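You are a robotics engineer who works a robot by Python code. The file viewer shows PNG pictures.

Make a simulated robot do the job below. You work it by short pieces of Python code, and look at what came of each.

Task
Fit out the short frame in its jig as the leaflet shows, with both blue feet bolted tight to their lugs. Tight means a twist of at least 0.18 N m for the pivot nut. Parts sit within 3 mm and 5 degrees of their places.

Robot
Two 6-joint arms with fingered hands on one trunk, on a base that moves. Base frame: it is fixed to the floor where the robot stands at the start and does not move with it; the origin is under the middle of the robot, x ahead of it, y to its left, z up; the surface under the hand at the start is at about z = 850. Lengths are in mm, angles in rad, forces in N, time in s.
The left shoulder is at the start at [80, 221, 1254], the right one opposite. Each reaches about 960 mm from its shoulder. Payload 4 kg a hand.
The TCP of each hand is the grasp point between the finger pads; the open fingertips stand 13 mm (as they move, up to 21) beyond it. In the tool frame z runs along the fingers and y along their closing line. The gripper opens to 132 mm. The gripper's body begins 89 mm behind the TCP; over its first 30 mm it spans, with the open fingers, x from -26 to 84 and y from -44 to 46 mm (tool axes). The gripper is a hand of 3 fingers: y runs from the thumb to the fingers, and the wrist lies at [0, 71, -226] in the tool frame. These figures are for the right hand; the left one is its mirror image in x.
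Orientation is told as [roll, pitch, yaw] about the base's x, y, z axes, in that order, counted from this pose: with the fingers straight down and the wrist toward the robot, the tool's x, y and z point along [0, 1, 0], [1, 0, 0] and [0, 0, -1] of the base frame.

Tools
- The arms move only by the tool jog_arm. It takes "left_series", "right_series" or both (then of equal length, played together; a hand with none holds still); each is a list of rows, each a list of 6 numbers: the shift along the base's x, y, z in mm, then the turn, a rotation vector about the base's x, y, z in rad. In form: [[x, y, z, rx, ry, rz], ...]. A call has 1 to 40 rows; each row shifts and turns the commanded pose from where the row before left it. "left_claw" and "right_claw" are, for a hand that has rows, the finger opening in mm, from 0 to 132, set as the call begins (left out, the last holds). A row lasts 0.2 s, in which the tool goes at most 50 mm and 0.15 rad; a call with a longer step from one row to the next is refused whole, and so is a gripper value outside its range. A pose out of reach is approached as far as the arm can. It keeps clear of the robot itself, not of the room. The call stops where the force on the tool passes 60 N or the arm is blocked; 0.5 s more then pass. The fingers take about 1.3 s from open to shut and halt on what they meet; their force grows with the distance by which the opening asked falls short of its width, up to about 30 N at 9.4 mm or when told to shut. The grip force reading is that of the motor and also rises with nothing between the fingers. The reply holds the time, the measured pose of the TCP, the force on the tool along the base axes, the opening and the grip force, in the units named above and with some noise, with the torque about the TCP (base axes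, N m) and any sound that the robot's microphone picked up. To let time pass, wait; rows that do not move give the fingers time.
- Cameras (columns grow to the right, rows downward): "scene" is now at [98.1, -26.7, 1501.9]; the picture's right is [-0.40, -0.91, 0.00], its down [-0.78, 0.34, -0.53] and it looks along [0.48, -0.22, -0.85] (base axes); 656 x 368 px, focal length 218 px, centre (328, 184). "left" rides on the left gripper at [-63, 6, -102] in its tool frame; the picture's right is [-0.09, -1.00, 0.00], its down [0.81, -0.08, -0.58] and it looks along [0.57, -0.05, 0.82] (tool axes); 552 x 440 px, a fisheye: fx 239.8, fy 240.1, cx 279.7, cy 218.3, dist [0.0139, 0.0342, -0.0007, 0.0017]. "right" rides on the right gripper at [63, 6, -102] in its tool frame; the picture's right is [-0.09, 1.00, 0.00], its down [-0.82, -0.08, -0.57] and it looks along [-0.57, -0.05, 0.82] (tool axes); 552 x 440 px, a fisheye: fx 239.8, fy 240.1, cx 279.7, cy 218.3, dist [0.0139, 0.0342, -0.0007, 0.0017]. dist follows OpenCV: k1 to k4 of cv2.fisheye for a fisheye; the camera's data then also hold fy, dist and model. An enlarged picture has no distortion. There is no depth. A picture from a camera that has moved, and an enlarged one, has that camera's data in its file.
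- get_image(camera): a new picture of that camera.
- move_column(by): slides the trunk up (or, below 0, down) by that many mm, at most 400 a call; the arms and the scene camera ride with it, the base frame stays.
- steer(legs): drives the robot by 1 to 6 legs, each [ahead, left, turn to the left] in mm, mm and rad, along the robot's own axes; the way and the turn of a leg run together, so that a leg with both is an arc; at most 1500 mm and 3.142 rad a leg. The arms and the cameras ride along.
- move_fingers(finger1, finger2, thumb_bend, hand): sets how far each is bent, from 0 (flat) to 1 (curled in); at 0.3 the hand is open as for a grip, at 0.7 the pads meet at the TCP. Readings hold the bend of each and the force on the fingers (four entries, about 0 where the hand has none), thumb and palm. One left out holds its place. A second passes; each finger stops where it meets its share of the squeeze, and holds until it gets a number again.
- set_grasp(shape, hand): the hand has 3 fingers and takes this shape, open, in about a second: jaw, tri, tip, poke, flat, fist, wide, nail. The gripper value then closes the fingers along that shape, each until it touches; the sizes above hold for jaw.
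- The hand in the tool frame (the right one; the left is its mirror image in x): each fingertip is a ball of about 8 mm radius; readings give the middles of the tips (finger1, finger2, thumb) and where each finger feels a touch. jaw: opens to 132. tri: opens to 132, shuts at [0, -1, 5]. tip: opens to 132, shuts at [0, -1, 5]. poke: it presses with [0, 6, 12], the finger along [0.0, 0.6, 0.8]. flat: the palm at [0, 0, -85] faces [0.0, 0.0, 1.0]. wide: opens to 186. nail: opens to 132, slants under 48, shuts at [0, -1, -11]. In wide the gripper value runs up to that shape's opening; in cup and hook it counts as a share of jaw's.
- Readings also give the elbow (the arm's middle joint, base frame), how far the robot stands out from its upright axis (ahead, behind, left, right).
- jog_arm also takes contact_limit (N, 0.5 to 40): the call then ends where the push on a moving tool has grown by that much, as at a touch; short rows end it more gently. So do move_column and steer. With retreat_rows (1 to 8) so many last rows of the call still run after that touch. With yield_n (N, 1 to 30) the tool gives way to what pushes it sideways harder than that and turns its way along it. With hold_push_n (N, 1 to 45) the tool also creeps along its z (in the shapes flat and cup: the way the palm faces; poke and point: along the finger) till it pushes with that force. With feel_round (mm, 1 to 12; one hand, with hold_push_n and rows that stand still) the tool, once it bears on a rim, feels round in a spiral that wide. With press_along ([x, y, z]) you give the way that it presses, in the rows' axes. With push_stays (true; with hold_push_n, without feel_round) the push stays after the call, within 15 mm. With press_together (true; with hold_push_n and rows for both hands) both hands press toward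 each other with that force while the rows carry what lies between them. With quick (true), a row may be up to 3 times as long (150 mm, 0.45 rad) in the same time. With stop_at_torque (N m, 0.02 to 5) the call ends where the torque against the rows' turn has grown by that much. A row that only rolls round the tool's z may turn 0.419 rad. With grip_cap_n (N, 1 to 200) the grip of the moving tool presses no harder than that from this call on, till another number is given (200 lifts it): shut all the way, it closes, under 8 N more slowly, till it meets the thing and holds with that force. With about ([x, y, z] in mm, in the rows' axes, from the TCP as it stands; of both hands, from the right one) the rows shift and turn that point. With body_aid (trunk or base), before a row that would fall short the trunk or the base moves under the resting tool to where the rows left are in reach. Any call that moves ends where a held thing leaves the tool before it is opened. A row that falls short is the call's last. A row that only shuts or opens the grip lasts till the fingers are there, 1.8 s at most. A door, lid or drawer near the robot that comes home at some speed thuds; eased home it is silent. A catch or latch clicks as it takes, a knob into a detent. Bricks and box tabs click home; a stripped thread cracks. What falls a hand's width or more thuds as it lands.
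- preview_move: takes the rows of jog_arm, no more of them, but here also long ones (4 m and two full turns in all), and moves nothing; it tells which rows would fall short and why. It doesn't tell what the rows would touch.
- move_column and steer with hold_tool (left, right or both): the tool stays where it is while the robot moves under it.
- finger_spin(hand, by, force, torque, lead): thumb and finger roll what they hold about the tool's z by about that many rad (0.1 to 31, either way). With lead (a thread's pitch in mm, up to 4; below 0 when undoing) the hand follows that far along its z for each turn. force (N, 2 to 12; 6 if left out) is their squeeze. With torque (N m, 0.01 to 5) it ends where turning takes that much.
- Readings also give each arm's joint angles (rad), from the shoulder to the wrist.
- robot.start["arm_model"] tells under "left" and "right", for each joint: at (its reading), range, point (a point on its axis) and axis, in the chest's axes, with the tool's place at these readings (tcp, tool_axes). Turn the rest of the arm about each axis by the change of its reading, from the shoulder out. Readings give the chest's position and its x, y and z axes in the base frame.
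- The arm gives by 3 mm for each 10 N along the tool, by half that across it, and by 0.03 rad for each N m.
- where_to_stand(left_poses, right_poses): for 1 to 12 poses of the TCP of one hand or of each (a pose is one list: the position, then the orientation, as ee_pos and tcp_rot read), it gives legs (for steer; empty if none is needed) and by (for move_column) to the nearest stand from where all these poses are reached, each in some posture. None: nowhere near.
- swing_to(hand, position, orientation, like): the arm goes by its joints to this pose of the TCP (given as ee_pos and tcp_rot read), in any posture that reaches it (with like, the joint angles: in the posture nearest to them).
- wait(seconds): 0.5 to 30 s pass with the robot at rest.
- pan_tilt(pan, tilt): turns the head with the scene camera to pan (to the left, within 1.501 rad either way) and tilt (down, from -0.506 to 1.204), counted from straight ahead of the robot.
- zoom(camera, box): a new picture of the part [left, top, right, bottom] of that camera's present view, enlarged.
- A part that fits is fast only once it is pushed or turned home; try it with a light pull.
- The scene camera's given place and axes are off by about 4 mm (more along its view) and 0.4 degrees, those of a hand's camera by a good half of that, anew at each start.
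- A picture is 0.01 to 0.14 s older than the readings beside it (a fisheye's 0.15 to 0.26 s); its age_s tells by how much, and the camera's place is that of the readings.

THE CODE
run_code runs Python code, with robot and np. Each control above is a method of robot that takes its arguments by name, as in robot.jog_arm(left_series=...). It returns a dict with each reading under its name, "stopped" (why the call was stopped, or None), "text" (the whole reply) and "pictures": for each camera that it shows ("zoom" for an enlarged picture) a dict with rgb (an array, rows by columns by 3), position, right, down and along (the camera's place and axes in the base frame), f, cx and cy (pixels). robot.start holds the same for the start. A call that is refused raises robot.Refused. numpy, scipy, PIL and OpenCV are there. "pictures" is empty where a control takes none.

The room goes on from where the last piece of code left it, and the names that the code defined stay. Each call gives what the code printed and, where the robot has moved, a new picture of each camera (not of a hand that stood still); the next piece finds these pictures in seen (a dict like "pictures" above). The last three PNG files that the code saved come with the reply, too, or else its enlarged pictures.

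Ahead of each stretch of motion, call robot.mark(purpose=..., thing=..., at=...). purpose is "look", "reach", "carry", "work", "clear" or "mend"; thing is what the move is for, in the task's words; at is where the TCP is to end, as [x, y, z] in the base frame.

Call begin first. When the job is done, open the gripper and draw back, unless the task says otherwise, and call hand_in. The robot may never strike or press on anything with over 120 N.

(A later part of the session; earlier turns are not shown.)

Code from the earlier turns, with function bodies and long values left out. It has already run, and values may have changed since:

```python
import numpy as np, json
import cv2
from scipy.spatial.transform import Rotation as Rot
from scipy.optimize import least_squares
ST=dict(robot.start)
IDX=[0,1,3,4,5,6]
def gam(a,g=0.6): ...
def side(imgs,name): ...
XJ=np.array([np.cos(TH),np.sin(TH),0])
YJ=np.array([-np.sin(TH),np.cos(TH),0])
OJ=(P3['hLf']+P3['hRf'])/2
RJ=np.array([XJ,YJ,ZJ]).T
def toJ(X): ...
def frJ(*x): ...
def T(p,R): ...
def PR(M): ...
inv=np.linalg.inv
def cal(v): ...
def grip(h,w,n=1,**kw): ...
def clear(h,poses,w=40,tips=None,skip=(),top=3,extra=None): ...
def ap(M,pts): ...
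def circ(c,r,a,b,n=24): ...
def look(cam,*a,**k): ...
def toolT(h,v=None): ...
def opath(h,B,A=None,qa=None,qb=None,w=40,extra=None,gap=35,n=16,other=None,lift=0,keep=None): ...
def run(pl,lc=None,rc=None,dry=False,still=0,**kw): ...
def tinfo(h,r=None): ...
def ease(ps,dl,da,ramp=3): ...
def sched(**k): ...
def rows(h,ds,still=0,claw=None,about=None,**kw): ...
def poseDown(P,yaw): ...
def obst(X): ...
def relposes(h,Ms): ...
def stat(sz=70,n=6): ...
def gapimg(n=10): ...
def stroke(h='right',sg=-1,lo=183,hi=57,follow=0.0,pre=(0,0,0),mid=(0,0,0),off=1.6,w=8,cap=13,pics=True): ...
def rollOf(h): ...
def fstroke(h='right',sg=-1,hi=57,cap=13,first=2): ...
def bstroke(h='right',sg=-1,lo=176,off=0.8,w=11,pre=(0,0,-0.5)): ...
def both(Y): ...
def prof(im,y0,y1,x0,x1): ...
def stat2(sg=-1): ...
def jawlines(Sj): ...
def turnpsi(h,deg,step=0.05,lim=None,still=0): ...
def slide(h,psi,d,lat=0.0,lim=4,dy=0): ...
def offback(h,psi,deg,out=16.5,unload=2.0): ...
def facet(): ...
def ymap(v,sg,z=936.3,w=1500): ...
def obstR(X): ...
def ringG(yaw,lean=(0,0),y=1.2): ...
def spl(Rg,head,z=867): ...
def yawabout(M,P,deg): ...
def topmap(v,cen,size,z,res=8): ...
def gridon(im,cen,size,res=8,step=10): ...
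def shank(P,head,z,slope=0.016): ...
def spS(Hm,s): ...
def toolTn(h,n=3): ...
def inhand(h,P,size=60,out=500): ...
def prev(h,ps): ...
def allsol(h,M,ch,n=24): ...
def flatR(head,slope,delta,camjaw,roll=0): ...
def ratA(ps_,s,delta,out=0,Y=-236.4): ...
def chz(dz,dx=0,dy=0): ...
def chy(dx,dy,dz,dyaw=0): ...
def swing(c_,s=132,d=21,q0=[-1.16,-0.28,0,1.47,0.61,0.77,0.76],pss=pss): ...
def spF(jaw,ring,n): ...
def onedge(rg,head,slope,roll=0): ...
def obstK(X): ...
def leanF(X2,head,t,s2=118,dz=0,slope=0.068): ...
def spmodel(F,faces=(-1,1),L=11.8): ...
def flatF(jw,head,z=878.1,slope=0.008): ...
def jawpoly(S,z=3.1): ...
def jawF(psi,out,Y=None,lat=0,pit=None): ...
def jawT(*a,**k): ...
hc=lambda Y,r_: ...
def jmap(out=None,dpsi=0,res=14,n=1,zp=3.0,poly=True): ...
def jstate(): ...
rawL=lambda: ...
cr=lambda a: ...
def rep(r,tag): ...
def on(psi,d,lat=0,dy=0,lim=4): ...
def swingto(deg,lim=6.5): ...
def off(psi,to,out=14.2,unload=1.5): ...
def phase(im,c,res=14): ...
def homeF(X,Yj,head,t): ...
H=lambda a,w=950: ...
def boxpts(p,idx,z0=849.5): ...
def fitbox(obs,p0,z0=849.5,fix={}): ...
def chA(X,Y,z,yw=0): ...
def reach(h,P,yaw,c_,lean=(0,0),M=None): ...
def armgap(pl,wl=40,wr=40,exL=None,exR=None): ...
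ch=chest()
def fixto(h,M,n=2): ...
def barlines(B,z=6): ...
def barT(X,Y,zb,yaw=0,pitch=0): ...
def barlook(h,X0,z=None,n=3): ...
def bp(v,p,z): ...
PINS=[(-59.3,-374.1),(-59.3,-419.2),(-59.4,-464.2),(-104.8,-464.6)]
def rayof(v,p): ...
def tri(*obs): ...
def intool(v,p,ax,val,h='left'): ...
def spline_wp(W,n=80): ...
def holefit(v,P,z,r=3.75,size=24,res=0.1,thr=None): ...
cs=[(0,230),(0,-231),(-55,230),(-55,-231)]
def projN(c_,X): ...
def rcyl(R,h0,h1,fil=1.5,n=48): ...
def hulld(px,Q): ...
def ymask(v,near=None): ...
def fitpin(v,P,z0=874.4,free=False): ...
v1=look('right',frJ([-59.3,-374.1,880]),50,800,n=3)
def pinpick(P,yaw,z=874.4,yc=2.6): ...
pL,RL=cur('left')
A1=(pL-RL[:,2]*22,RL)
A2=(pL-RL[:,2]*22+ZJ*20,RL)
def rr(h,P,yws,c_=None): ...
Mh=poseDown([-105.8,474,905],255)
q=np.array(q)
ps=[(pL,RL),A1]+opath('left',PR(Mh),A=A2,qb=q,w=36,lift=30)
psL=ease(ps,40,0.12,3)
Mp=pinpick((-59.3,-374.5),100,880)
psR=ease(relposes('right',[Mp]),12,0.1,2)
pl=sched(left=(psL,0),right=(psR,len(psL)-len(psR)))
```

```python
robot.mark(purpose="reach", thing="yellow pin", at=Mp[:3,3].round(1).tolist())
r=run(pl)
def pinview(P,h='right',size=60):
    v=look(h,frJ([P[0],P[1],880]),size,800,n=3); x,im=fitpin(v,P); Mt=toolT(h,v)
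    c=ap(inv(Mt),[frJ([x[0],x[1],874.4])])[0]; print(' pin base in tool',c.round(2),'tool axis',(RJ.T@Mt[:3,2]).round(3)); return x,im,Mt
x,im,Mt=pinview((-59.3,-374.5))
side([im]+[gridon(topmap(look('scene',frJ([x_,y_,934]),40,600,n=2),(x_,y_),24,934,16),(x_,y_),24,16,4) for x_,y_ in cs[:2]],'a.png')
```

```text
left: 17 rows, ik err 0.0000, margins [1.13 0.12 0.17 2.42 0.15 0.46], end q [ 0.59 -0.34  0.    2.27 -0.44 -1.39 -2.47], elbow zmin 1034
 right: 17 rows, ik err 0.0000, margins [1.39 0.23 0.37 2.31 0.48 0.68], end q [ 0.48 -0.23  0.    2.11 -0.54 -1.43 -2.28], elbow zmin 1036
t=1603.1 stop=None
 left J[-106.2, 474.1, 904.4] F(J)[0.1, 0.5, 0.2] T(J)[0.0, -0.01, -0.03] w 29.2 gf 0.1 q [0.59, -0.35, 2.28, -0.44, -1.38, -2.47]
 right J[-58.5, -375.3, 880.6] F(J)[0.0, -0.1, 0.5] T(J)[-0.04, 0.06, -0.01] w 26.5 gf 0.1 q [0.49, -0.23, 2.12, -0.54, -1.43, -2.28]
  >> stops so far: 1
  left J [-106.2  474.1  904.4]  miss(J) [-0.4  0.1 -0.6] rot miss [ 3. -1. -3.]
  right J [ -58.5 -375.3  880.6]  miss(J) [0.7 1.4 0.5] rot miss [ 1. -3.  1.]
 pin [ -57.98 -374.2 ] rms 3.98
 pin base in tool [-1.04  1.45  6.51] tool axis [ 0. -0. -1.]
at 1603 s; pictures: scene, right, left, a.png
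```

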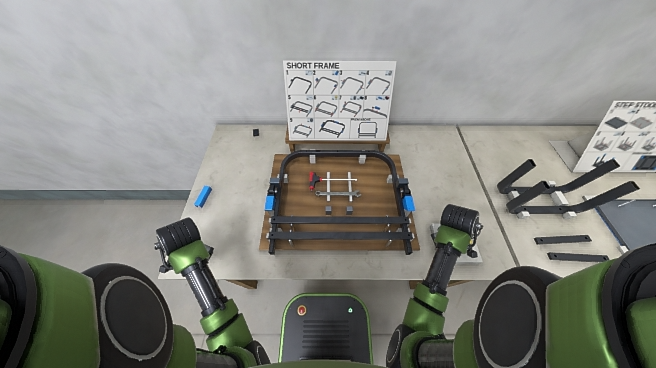

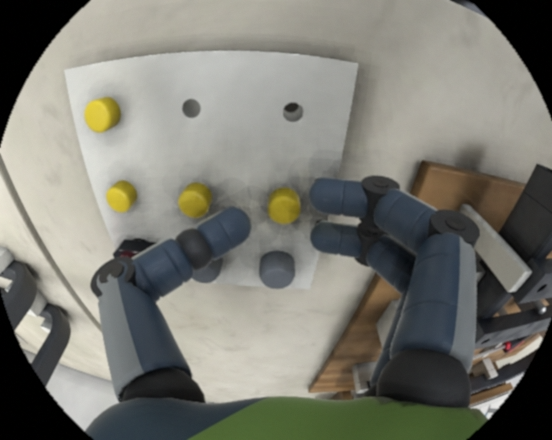

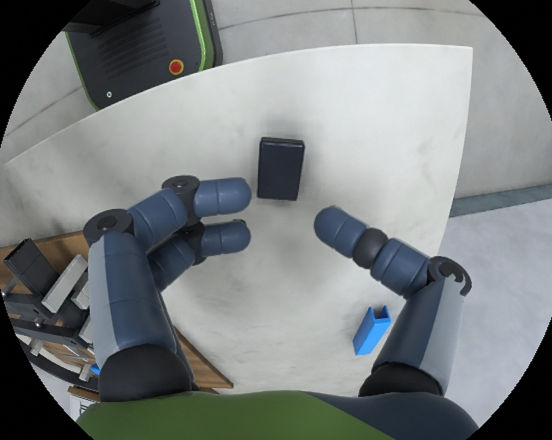

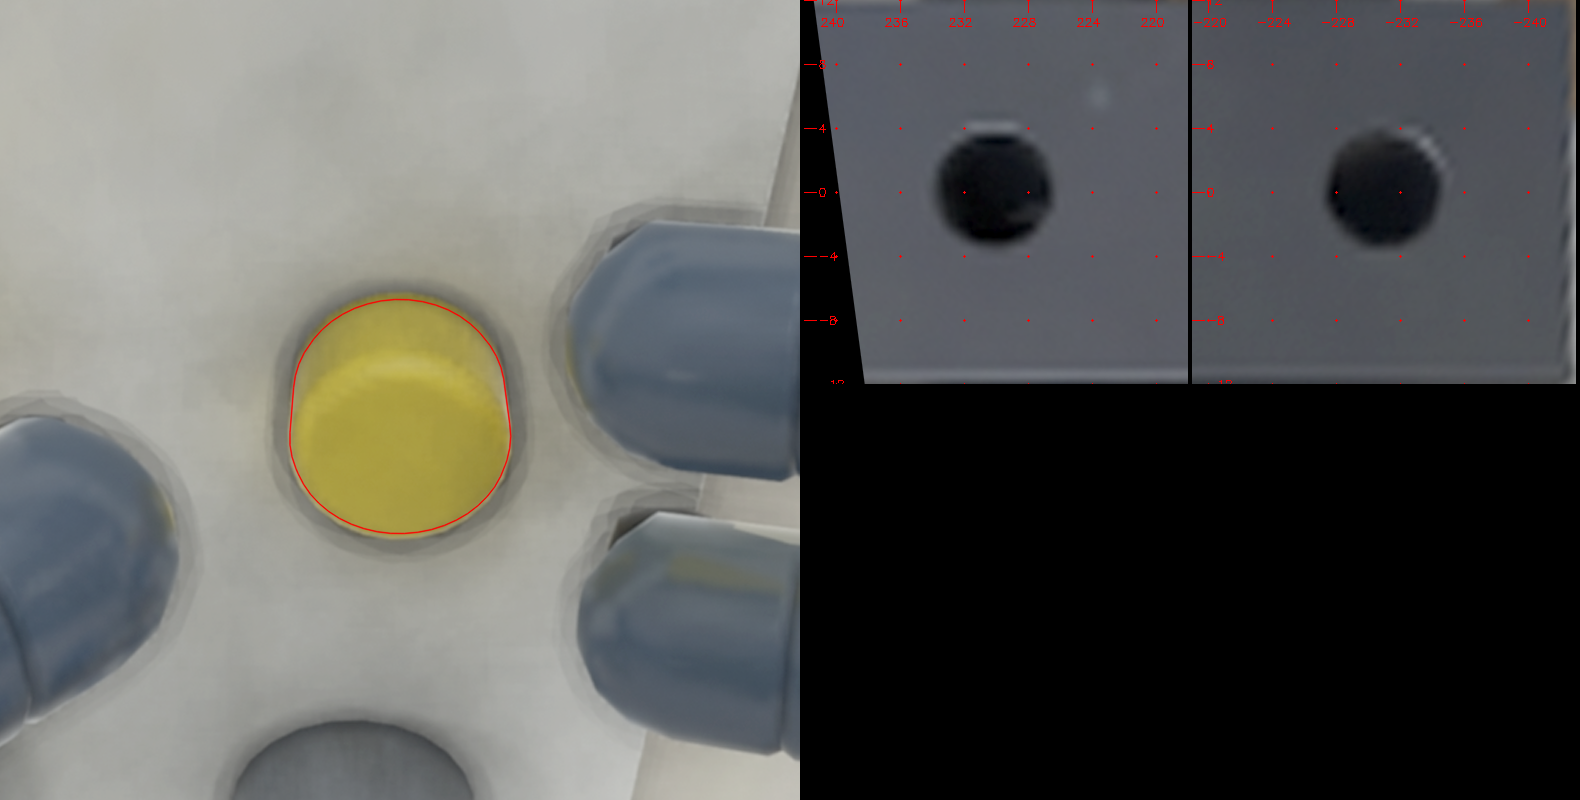

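```python
v2=look('right',frJ([-59,-374.5,880]),50,800,n=3)
def rcyl2(R,h0,h1,fil=2.0,fb=0.3,n=48):
    t=np.linspace(0,2*np.pi,n,endpoint=False); P=[]
    for a in np.linspace(0,np.pi/2,4):
        for f_,z in((fil,h1-fil+fil*np.sin(a)),(fb,h0+fb-fb*np.sin(a))):
            r=R-f_+f_*np.cos(a); P.append(np.c_[r*np.cos(t),r*np.sin(t),np.full(n,z)])
    return np.vstack(P)
dat=[(cal(v),ymask(v)[1][::4]) for v in(v1,v2)]
for fb in(0.3,2):
  def res(x): return np.concatenate([hulld(projN(c_,(rcyl2(x[4],x[2],x[2]+x[3],2,fb)+[x[0],x[1],0])@RJ.T+OJ),c) for c_,c in dat])
  s=least_squares(res,[-59,-374.4,874.4,10,8],loss='soft_l1'); print(fb,s.x.round(2),np.sqrt(np.mean(s.fun**2)).round(2))
# other pins in this view, and the plate's holes
for P in PINS[1:]:
    v=look('right',frJ([P[0],P[1],880]),50,800,n=2); fitpin(v,P)
side([gridon(topmap(look('right',frJ([-104.8,-374,874.4]),40,600,n=2),(-104.8,-374),24,874.4,16),(-104.8,-374),24,16,4),gridon(topmap(look('right',frJ([-104.8,-419,874.4]),40,600,n=2),(-104.8,-419),24,874.4,16),(-104.8,-419),24,16,4)],'a.png')
```

```text
0.3 [ -61.8  -374.69  880.31   10.14    7.39] 2.13
2 [ -61.83 -374.69  878.98   11.49    7.4 ] 2.23
 pin [ -58.06 -419.67] rms 4.68
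 pin [ -57.94 -464.93] rms 5.32
 pin [-103.76 -465.44] rms 4.55
at 1603 s; pictures: a.png
```

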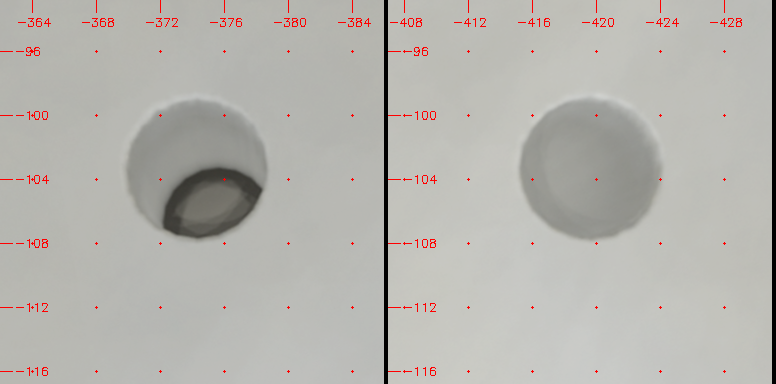

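```python
r=rows('right',[(0.7,-0.6,-2),(0.3,-0.3,-2),(0,0,-2),(0,0,-1.5),(0,0,-1.5)],contact_limit=3)
x,im,Mt=pinview((-59.3,-374.5)); side([im],'a.png')
```

```text
t=1604.4 stop=None
 right J[-57.4, -377.7, 872.9] F(J)[-0.1, -0.2, 1.0] T(J)[-0.05, -0.01, -0.01] w 26.5 gf 0.0 q [0.49, -0.23, 2.09, -0.54, -1.41, -2.27]
  >> stops so far: 1
 pin [ -58.58 -375.35] rms 4.73
 pin base in tool [ 0.77  2.87 -1.28] tool axis [ 0. -0. -1.]
at 1604 s; pictures: scene, right, a.png
```

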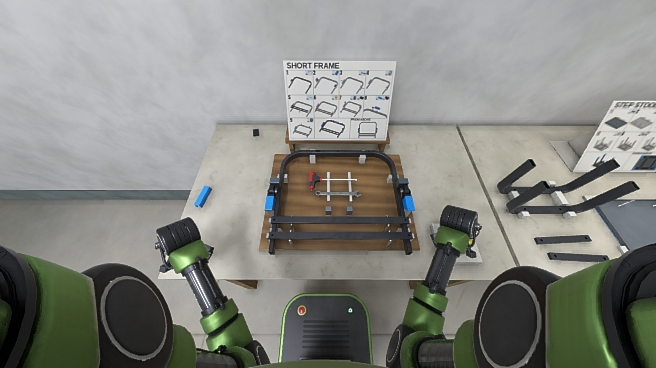

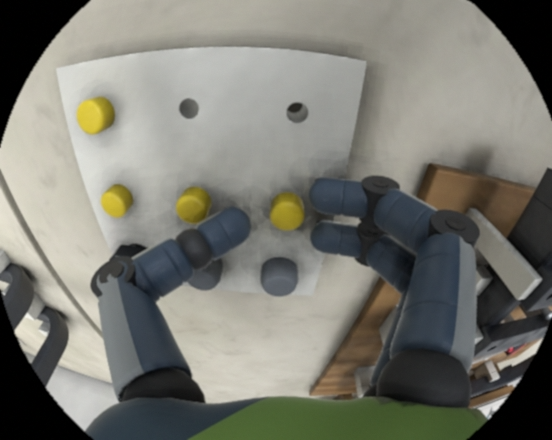

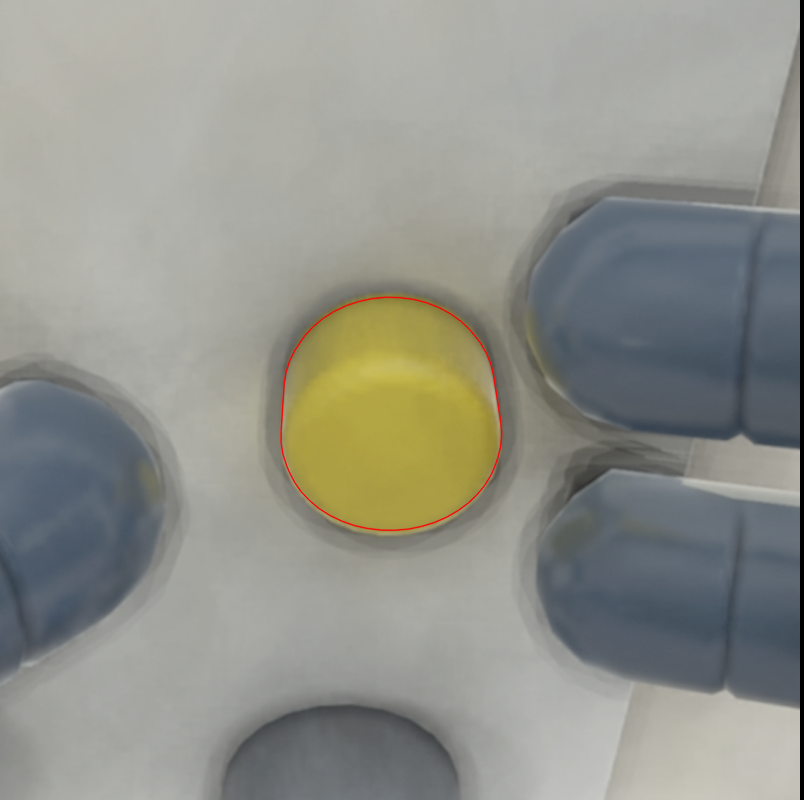

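```python
r=grip('right',0,3,grip_cap_n=9,hold_push_n=2); tinfo('right',r)
v=look('right',frJ([-59,-374.5,880]),60,800,n=2); side([gam(v['rgb'],0.7)],'a.png')
```

```text
t=1606.9 stop=None
 right J[-58.2, -377.0, 871.1] F(J)[-3.4, 0.8, 2.2] T(J)[0.06, 0.02, 0.0] w 7.8 gf 9.3 q [0.49, -0.23, 2.09, -0.54, -1.41, -2.27]
  >> stops so far: 1
  tips [[12.0, 12.3, -11.1], [-12.3, 11.2, -11.0], [0.2, -11.9, -13.0]] forces [7.4, 4.1, 0.0, 0.1, 6.7, 0.1]
  tipsJ [[-72.1, -367.1, 883.0], [-48.0, -364.0, 883.0], [-56.4, -388.9, 884.9]] TCP [ -58.2 -377.1  871.9]
   ['right_touch: [[6.7, 6.6, -3.7], [-6.6, 4.6, -4.8], [0.2, -4.9, -12.7]]'] tips [[12.0, 12.3, -11.1], [-12.3, 11.2, -11.0], [0.2, -11.9, -13.0]] F [7.4, 4.1, 0.0, 0.1, 6.7, 0.1]
at 1607 s; pictures: scene, right, a.png
```

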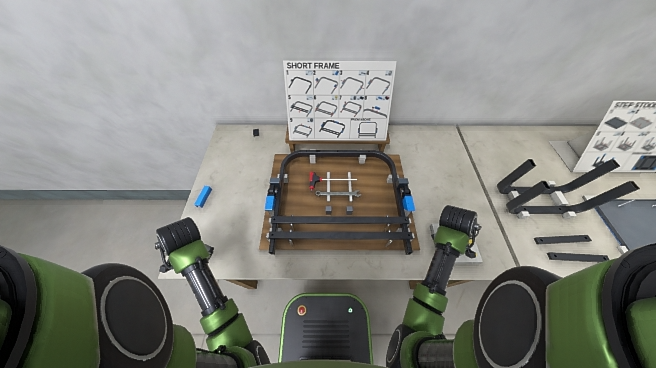

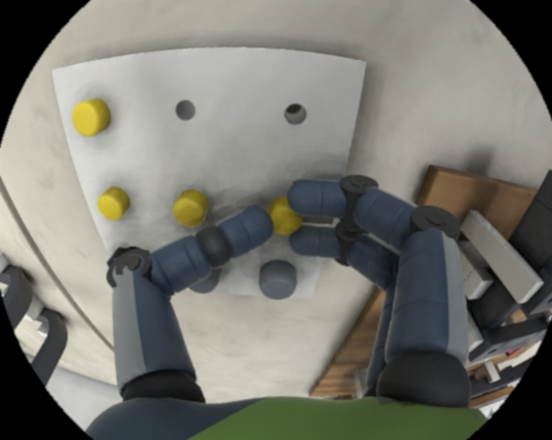

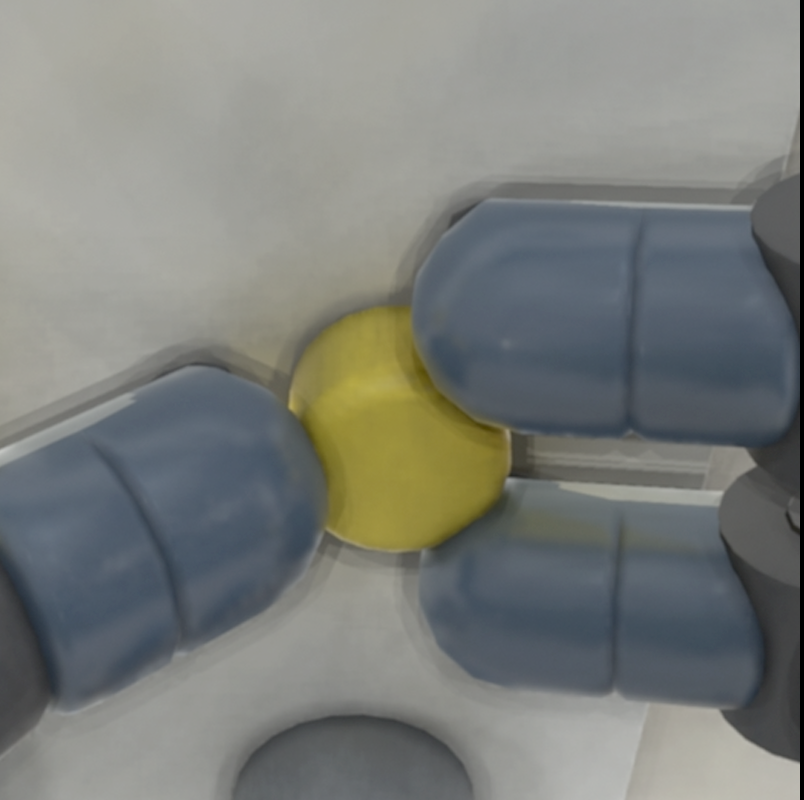

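```python
robot.mark(purpose="carry", thing="yellow pin", at=frJ([-59,-377,920]).tolist())
r=rows('right',[(-0.8,0.15,1.5),(0,0,4),(0,0,7),(0,0,8),(0,0,8),(0,0,10),(0,0,10)]); tinfo('right',r)
Mt=toolT('right'); Pt=ap(Mt,[[0,2.5,5]])[0]
v=look('right',Pt,70,800,n=2); v2=look('scene',Pt,90,800,n=2); v3=look('left',Pt,200,300,n=1); side([gam(v['rgb'],0.7),gam(v2['rgb'],0.7)],'a.png')
```

```text
t=1608.8 stop=None
 right J[-58.9, -375.9, 919.8] F(J)[0.2, -0.3, -0.5] T(J)[0.0, -0.01, 0.03] w 5.9 gf 6.4 q [0.49, -0.2, 2.21, -0.53, -1.53, -2.34]
  >> stops so far: 1
  tipsJ [[-73.6, -367.5, 930.6], [-48.7, -364.5, 931.5], [-57.1, -388.9, 931.8]] TCP [ -59.2 -376.5  920.1]
   ['right_touch: [[6.6, 5.8, -5.2], [-6.8, 4.8, -6.4], [0.1, -4.7, -12.3]]'] tips [[12.6, 11.3, -10.6], [-12.4, 10.0, -11.4], [0.1, -12.6, -11.7]] F [4.7, 4.0, 0.0, 0.0, 4.8, 0.1]
Traceback (most recent call last):
  File "code463", line 4, in <module>
    v=look('right',Pt,70,800,n=2); v2=look('scene',Pt,90,800,n=2); v3=look('left',Pt,200,300,n=1); side([gam(v['rgb'],0.7),gam(v2['rgb'],0.7)],'a.png')
                                                                      ~~~~^^^^^^^^^^^^^^^^^^^^^^^
  File "code43", line 10, in look
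    v=_look(cam,*a,**k); v['stand']=STAND
  File "code27", line 15, in look
    z=robot.zoom(camera=cam,box=[float(b) for b in box])['pictures']['zoom']; metas.append(z)
      ~~~~~~~~~~^^^^^^^^^^^^^^^^^^^^^^^^^^^^^^^^^^^^^^^^
Refused: -21.640169518136247 is not a number from 0 to 552
at 1609 s; pictures: scene, right, 4418_zoom.png, 4420_zoom.png, 4421_zoom.png
```

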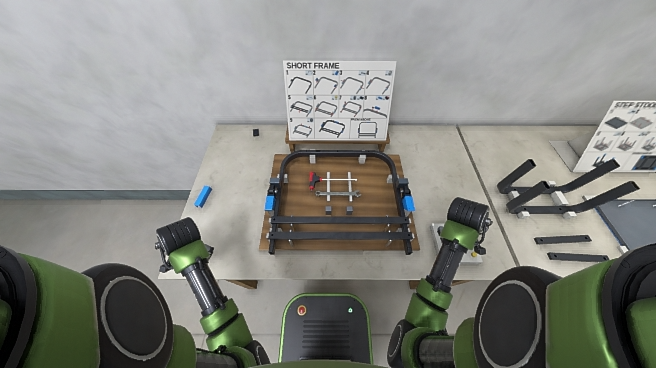

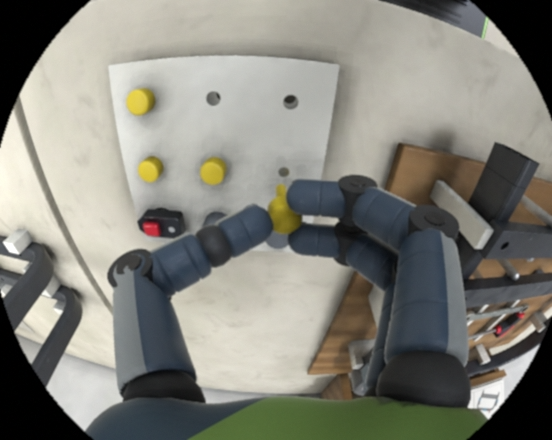

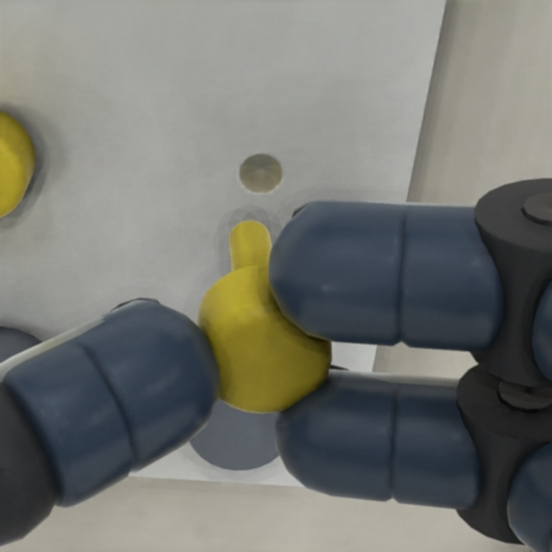

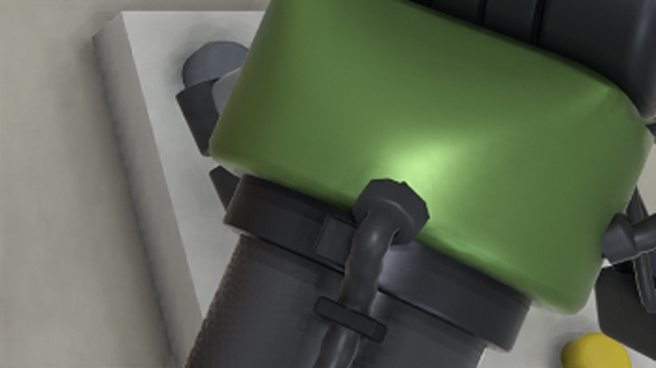

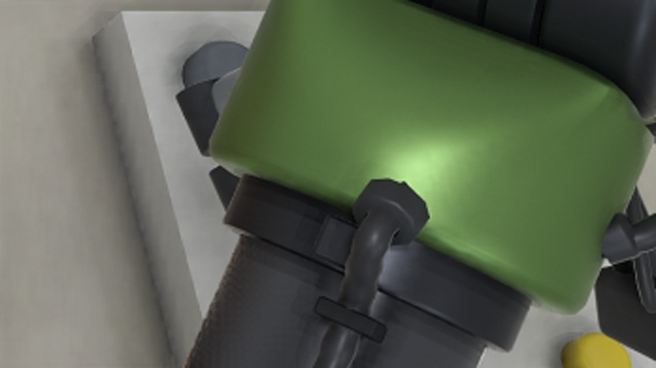

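```python
def pinpic(h='right',P=(0,2.5,6),size=46,n=3):
    Mt=toolT(h); v=look(h,ap(Mt,[P])[0],size,900,n=n); return v
def toolcam(v):
    """camera of view v in the tool frame"""
    Mt=toolT(v['cam'],v) if 'cam' in v else None; c_=dict(cal(v)); Mi=inv(Mt)
    c_['position']=ap(Mi,[c_['position']])[0]
    for k in('right','down','along'): c_[k]=Mi[:3,:3]@c_[k]
    return c_
v=pinpic(); print(v.keys()); ct=toolcam(v); print(ct['position'],ct['along'])
m,c=ymask(v)
im=gam(v['rgb'],0.7).copy()
for p in c[::2]: im[int(p[1]),int(p[0])]=(255,0,0)
side([im,gam(v['rgb'],0.7)],'a.png')
```

```text
dict_keys(['rgb', 'position', 'right', 'down', 'along', 'f', 'cx', 'cy', 'cam', 'B', 't', 'stand', 'fused'])
[ 62.53   5.04 -99.49] [-0.51 -0.02  0.86]
at 1609 s; pictures: a.png
```

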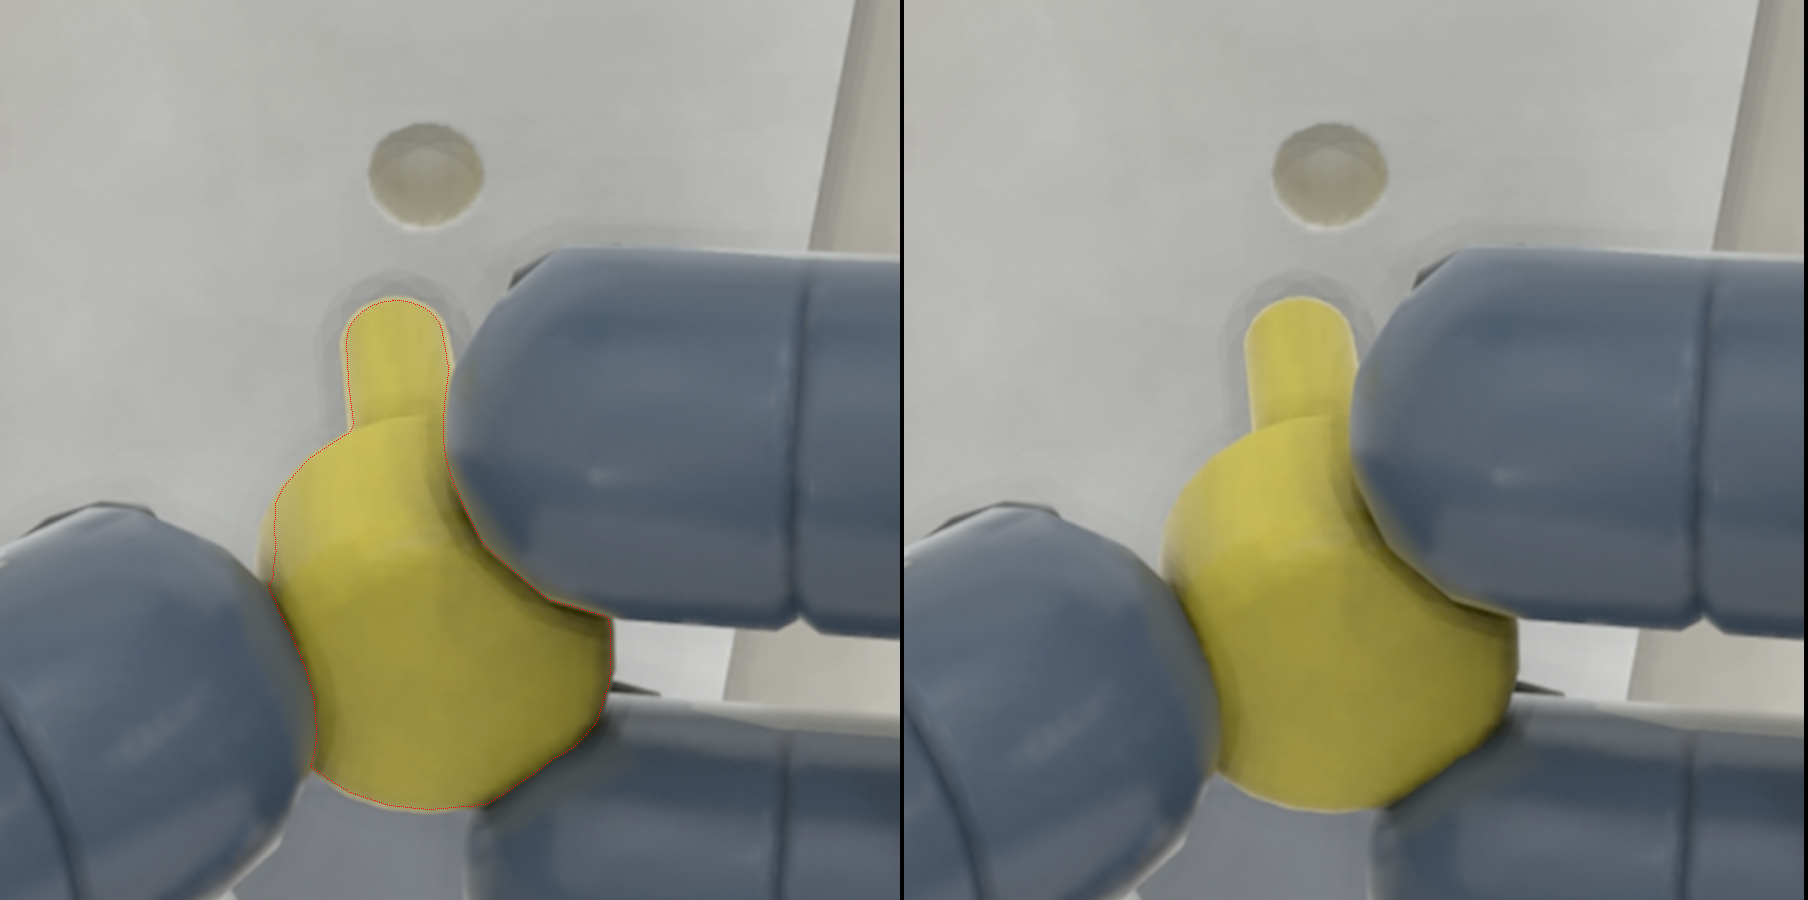

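```python
HP=np.array([(350,433),(320,450),(290,474),(268,510),(259,550),(380,421),(420,416),(320,773),(360,798),(400,810),(430,812),(470,808),(612,630),(614,660),(609,695)],float)
SP=np.array([(343,345),(347,390),(351,428),(451,345),(454,368),(355,315),(375,301),(397,297),(420,302),(440,318)],float)
def pinM(x): return T(x[:3],Rot.from_rotvec([x[3],x[4],0]).as_matrix())
def pinparts(R=8,H=12,L=22,r=3,ft=1.2):
    return rcyl2(R,0,H,2,0.5)*[1,1,-1], rcyl2(r,0,L,ft,0.01)
def draw(v,ct,M,parts,col=(255,0,0)):
    im=gam(v['rgb'],0.7).copy()
    for P in parts:
        hp=cv2.convexHull(projN(ct,ap(M,P)).astype(np.float32))[:,0]; cv2.polylines(im,[np.round((hp-0.5)*8).astype(np.int32)],True,col,1,cv2.LINE_AA,3)
    return im
out=[]
for L in(18,20,22,24,26):
    def res(x):
        a,b=pinparts(x[5],x[6],L,x[7]); M=pinM(x)
        return np.r_[hulld(projN(ct,ap(M,a)),HP),hulld(projN(ct,ap(M,b)),SP),(ap(M,[[0,0,-9]])[0][0]-0.1)*10]
    s=least_squares(res,[0,2.5,-2,0,0,8,12,3],x_scale=[1,1,1,.02,.02,1,1,1]); M=pinM(s.x)
    print(L,s.x.round(3),np.degrees(s.x[3:5]).round(1),'rms',np.sqrt(np.mean(s.fun**2)).round(2),'tip',ap(M,[[0,0,L]])[0].round(1))
    if L in(20,24): out.append(draw(v,ct,M,pinparts(s.x[5],s.x[6],L,s.x[7])))
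side(out,'a.png')
```

```text
18 [ 1.    1.38 -3.18  0.07  0.1   7.63 11.04  2.79] [3.7 5.7] rms 1.13 tip [ 2.8  0.2 14.7]
20 [ 0.54  1.35 -2.98  0.06  0.05  7.72 10.77  2.84] [3.5 2.8] rms 1.08 tip [ 1.5  0.1 17. ]
22 [ 0.14  1.34 -2.76  0.06  0.01  7.79 10.62  2.89] [3.4 0.3] rms 1.1 tip [ 0.3  0.  19.2]
24 [-0.19  1.33 -2.56  0.06 -0.03  7.85 10.52  2.93] [ 3.3 -1.8] rms 1.17 tip [-1.  -0.  21.4]
26 [-0.48  1.32 -2.37  0.06 -0.06  7.9  10.45  2.98] [ 3.2 -3.7] rms 1.26 tip [-2.1 -0.1 23.5]
at 1609 s; pictures: a.png
```

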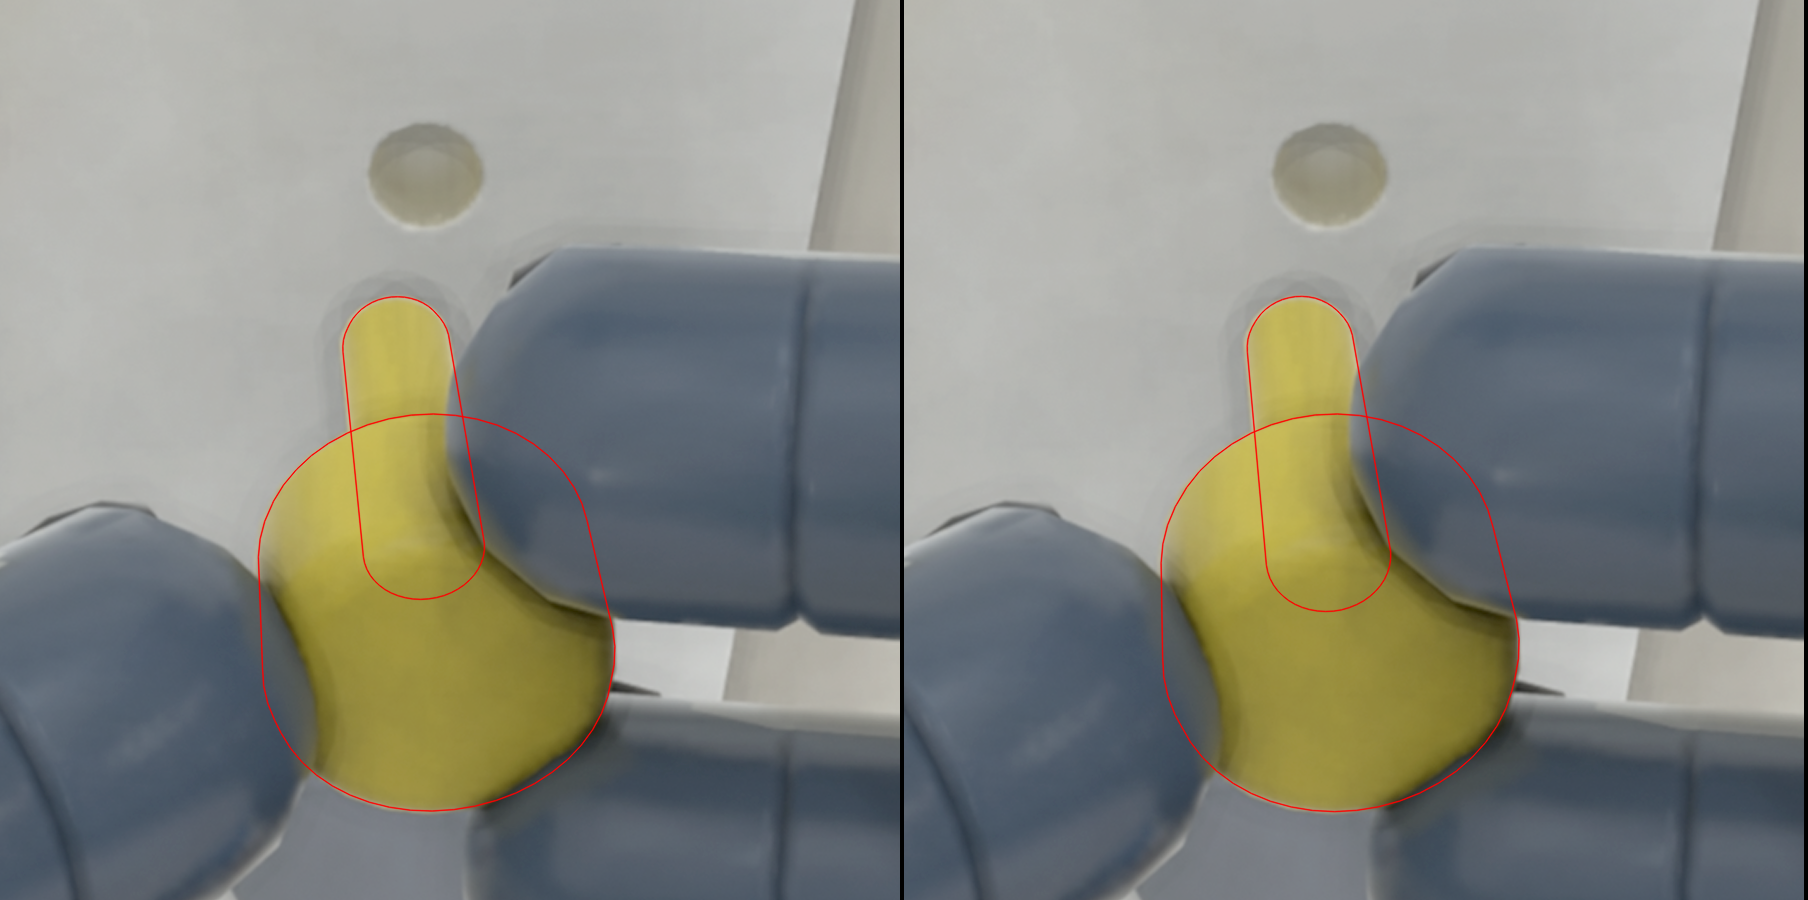

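```python
Mpin=pinM([0.14,1.34,-2.76,0.06,0.005])
HOLES={'nR':(-55.4,-231.0),'fR':(0.3,-231.0),'nL':(-55.4,230.1),'fL':(0.3,230.2)}
for k,yws in(('nR',(100,110,120,130)),('fR',(110,120,130)),('nL',(140,150,165,180)),('fL',(140,150,165,180))):
    rr('right',[*HOLES[k],965],yws)
```

```text
right [-55.4, -231.0, 965] 100 0.09 [-0.04 -0.23  2.37 -0.74 -1.92 -2.05]
  right [-55.4, -231.0, 965] 110 0.16 [-0.03 -0.27  2.4  -0.68 -1.81 -2.17]
  right [-55.4, -231.0, 965] 120 0.14 [-0.   -0.3   2.43 -0.6  -1.71 -2.3 ]
  right [-55.4, -231.0, 965] 130 0.11 [ 0.03 -0.33  2.45 -0.5  -1.61 -2.45]
  right [0.3, -231.0, 965] 110 0.18 [-0.02 -0.11  2.26 -0.68 -1.82 -2.19]
  right [0.3, -231.0, 965] 120 0.27 [-0.   -0.14  2.29 -0.6  -1.73 -2.32]
  right [0.3, -231.0, 965] 130 0.25 [ 0.02 -0.17  2.32 -0.51 -1.64 -2.46]
  right [-55.4, 230.1, 965] 140 -0.66 [-1.12  0.35  1.67 -0.78 -2.01 -1.7 ]
  right [-55.4, 230.1, 965] 150 0.04 [-1.12  0.34  1.7  -0.77 -1.97 -1.83]
  right [-55.4, 230.1, 965] 165 0.18 [-1.12  0.3   1.76 -0.71 -1.83 -2.03]
  right [-55.4, 230.1, 965] 180 0.31 [-1.11  0.25  1.83 -0.62 -1.69 -2.24]
  right [0.3, 230.2, 965] 140 0.03 [-1.02  0.44  1.54 -0.76 -1.98 -1.74]
  right [0.3, 230.2, 965] 150 0.12 [-1.02  0.41  1.59 -0.74 -1.88 -1.88]
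  right [0.3, 230.2, 965] 165 0.26 [-1.02  0.36  1.66 -0.67 -1.74 -2.08]
  right [0.3, 230.2, 965] 180 0.39 [-1.    0.32  1.73 -0.57 -1.62 -2.3 ]
at 1609 s; pictures: none, as the robot has not moved
```

```python
def pinTool(H,yaw,gap,Mp,L=22): return poseDown([H[0],H[1],934+L+gap],yaw)@inv(Mp)
def wp_path(h,W,Mp=None,dl=36,da=0.12,ramp=3):
    """W: rows X,Y,z,yaw of the frame Mp (in the tool); first row is where it is"""
    S=spline_wp(W); Mp=np.eye(4) if Mp is None else Mp
    Mc=toolT(h); M0=poseDown(S[0,:3],S[0,3])@inv(Mp); dR=Rot.from_matrix(Mc[:3,:3]@M0[:3,:3].T).as_rotvec(); dp=Mc[:3,3]-M0[:3,3]; Ms=[]
    for s,w in zip(np.linspace(0,1,len(S))[1:],S[1:]):
        M=poseDown(w[:3],w[3])@inv(Mp); k=1-min(1,s*1.3); Ms.append(T(M[:3,3]+dp*k,Rot.from_rotvec(dR*k).as_matrix()@M[:3,:3]))
    return ease(relposes(h,Ms),dl,da,ramp)
def yawof(M): y=RJ.T@M[:3,1]; return np.degrees(np.arctan2(y[1],y[0]))%360
def nowW(h,Mp=None):
    M=toolT(h)@(np.eye(4) if Mp is None else Mp); return np.r_[toJ(M[:3,3]),yawof(M)]
H=HOLES['nR']; W0=nowW('right',Mpin); print(W0)
ps=wp_path('right',[W0,[-58,-335,966,103],[-56,-270,976,109],[H[0],H[1],963,112]],Mpin,dl=26)
print(len(ps),[toJ(p).round().tolist() for p,_ in ps]); pinS=np.array([[0,0,z,3.5] for z in(5,12,17)]); clear('right',ps,8,tips=ST['right_fingertips'],extra=pinS); print(prev('right',ps))
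```

```text
[ -59.55 -375.17  922.83   99.92]
11 [[-59.0, -376.0, 920.0], [-59.0, -373.0, 925.0], [-59.0, -367.0, 935.0], [-58.0, -355.0, 949.0], [-57.0, -336.0, 963.0], [-56.0, -313.0, 969.0], [-56.0, -289.0, 972.0], [-55.0, -265.0, 973.0], [-55.0, -247.0, 968.0], [-55.0, -237.0, 963.0], [-55.0, -231.0, 960.0]]
 clear right [('bar2', (5.2, 10, 55)), ('plate', (8.3, 0, 55)), ('stopsR', (12.0, 9, 55))]
[]
at 1609 s; pictures: scene
```

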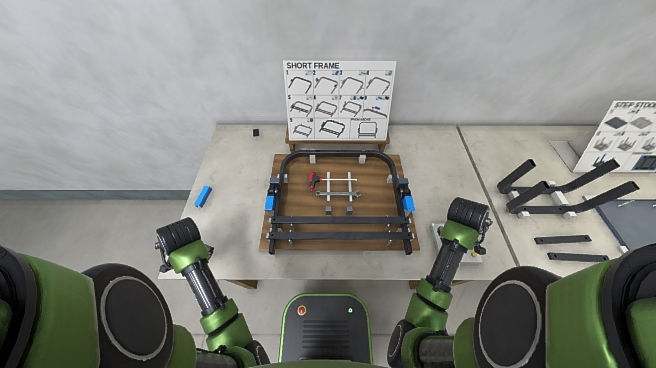

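```python
robot.mark(purpose="carry", thing="yellow pin", at=pinTool(H,112,-20,Mpin)[:3,3].round(1).tolist())
r=run({'right':ps}); tinfo('right',r)
def holeview(H,Mp,L=22,size=40,z=934):
    Mt=toolT('right'); v=look('right',(ap(Mt@Mp,[[0,0,L-6]])[0]+frJ([H[0],H[1],z]))/2,size,900,n=3); ct=toolcam(v); Mt=toolT('right',v)
    im=draw(v,ct,Mp,pinparts(7.8,10.6,L,2.9)); hp=projN(cal(v),circ(frJ([H[0],H[1],z]),3.75,XJ,YJ)); cv2.polylines(im,[np.round((hp-0.5)*8).astype(np.int32)],True,(0,255,0),1,cv2.LINE_AA,3)
    tip=toJ(ap(Mt@Mp,[[0,0,L]])[0]); print(' tip J',tip.round(2),'axis',np.degrees(RJ.T@(Mt@Mp)[:3,2])[:2].round(1))
    tm=gridon(topmap(v,H,24,z,25),H,24,25,2); side([im,tm],'a.png'); return v,tip
v,tip=holeview(H,Mpin)
```

```text
right: 10 rows, ik err 0.0000, margins [1.39 0.2  0.16 2.27 0.2  0.63], end q [ 0.02 -0.26  0.    2.39 -0.6  -1.8  -2.22], elbow zmin 1035
t=1610.6 stop=stopped in row 7 (right hand): the held thing left the tool; the commanded pose is now the measured one
 right J[-56.1, -312.7, 968.7] F(J)[0.3, 0.6, 0.3] T(J)[-0.02, -0.0, -0.03] w 0.0 gf 6.3 q [0.31, -0.2, 2.37, -0.55, -1.74, -2.37]
  >> stops so far: 1 | stopped in row 7 (right hand): the held thing left the tool; the commanded pose is now the measured one
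  right J [ -56.1 -312.7  968.7]  miss(J) [ -1.5 -81.2   8.8] rot miss [ -24.    4. -118.]
Traceback (most recent call last):
  File "code468", line 2, in <module>
    r=run({'right':ps}); tinfo('right',r)
  File "code69", line 21, in run
    if 'out of reach' in r['text'] or (r['stopped'] and 'contact_limit' not in kw): raise RuntimeError('move ended short')
                                                                                    ^^^^^^^^^^^^^^^^^^^^^^^^^^^^^^^^^^^^^^
RuntimeError: move ended short
at 1611 s; pictures: scene, right
```

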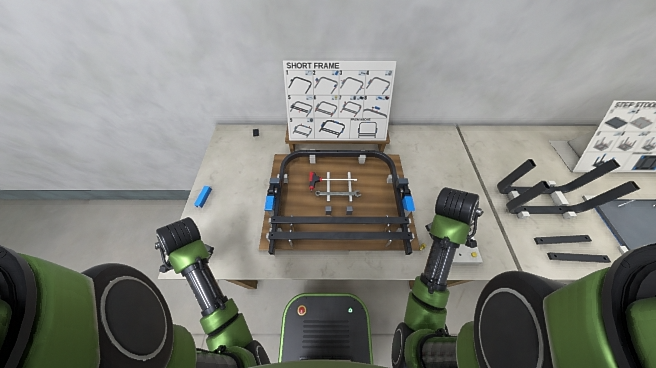

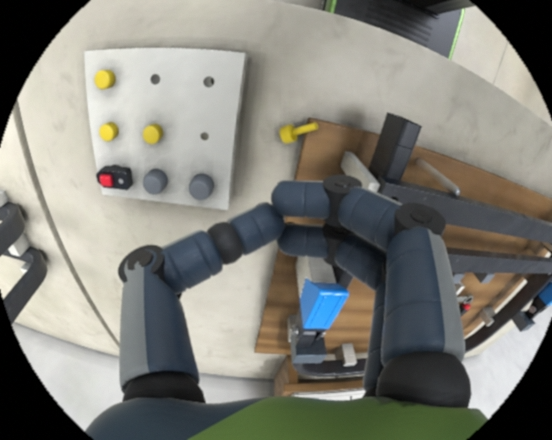

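```python
print(r['text'][-900:] if False else ST['text'][:1500])
v=look('right',frJ([-72,-295,858]),70,800,n=3); v2=look('scene',frJ([-72,-295,858]),70,800,n=3); side([gam(v['rgb'],0.7),gam(v2['rgb'],0.7)],'a.png')
```

```text
time_s: 1610.6
left_ee_pos: [410.3, 242.3, 903.2]
left_tcp_rot: [0.0, 0.003, -1.979]
left_contact_force: [0.0, 0.3, -0.5]
left_torque: [-0.02, -0.02, 0.01]
left_width: 29.2
left_finger_force: 0.0
left_shape: nail
left_bend: [0.66, 0.67, 0.48]
left_finger forces: [0.1, 0.0, 0.1, 0.0, 0.0, 0.1]
left_fingertips: [[-12.0, 21.8, -10.1], [11.8, 22.5, -10.6], [0.4, -23.7, -12.6]]
left_joint angles: [0.593, -0.346, 0.0, 2.274, -0.442, -1.379, -2.468]
left_elbow: [79.5, 33.1, 1045.0]
right_ee_pos: [345.7, -543.0, 968.7]
right_tcp_rot: [0.003, -0.037, 1.694]
right_contact_force: [0.4, 0.5, 0.3]
right_torque: [-0.02, 0.0, -0.03]
right_width: 0.0
right_finger_force: 6.3
right_shape: nail
right_bend: [0.76, 0.76, 0.6]
right_finger forces: [0.0, 0.0, 0.0, 0.1, 0.1, 0.0]
right_fingertips: [[11.9, 4.5, -9.9], [-12.4, 5.6, -9.9], [-0.6, -7.0, -10.9]]
right_joint angles: [0.312, -0.204, 0.0, 2.37, -0.55, -1.737, -2.367]
right_elbow: [62.6, -348.3, 1035.5]
right joints allow a turn about the tool's z of: [0.349, -0.698]
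trunk travel left (down, up): [-664.0, 176.0]
robot x, y, heading: [48.2, -132.7, -0.145]
stands out: [400.0, 290.0, 502.0, 431.0]
chest position: [52.7, -135.4, 1410.5]
chest axes: [[0.9897, -0.1429, -0.001], [0.1429, 0.9897, 0.0004], [0.001, -0.0005, 1.0]]
head pan, tilt: [0.0, 1.009]
stops so far: 1
stopped in row 7 (right hand): the held thing left the tool; the commanded pose is now the measured one
at 1611 s; pictures: a.png
```

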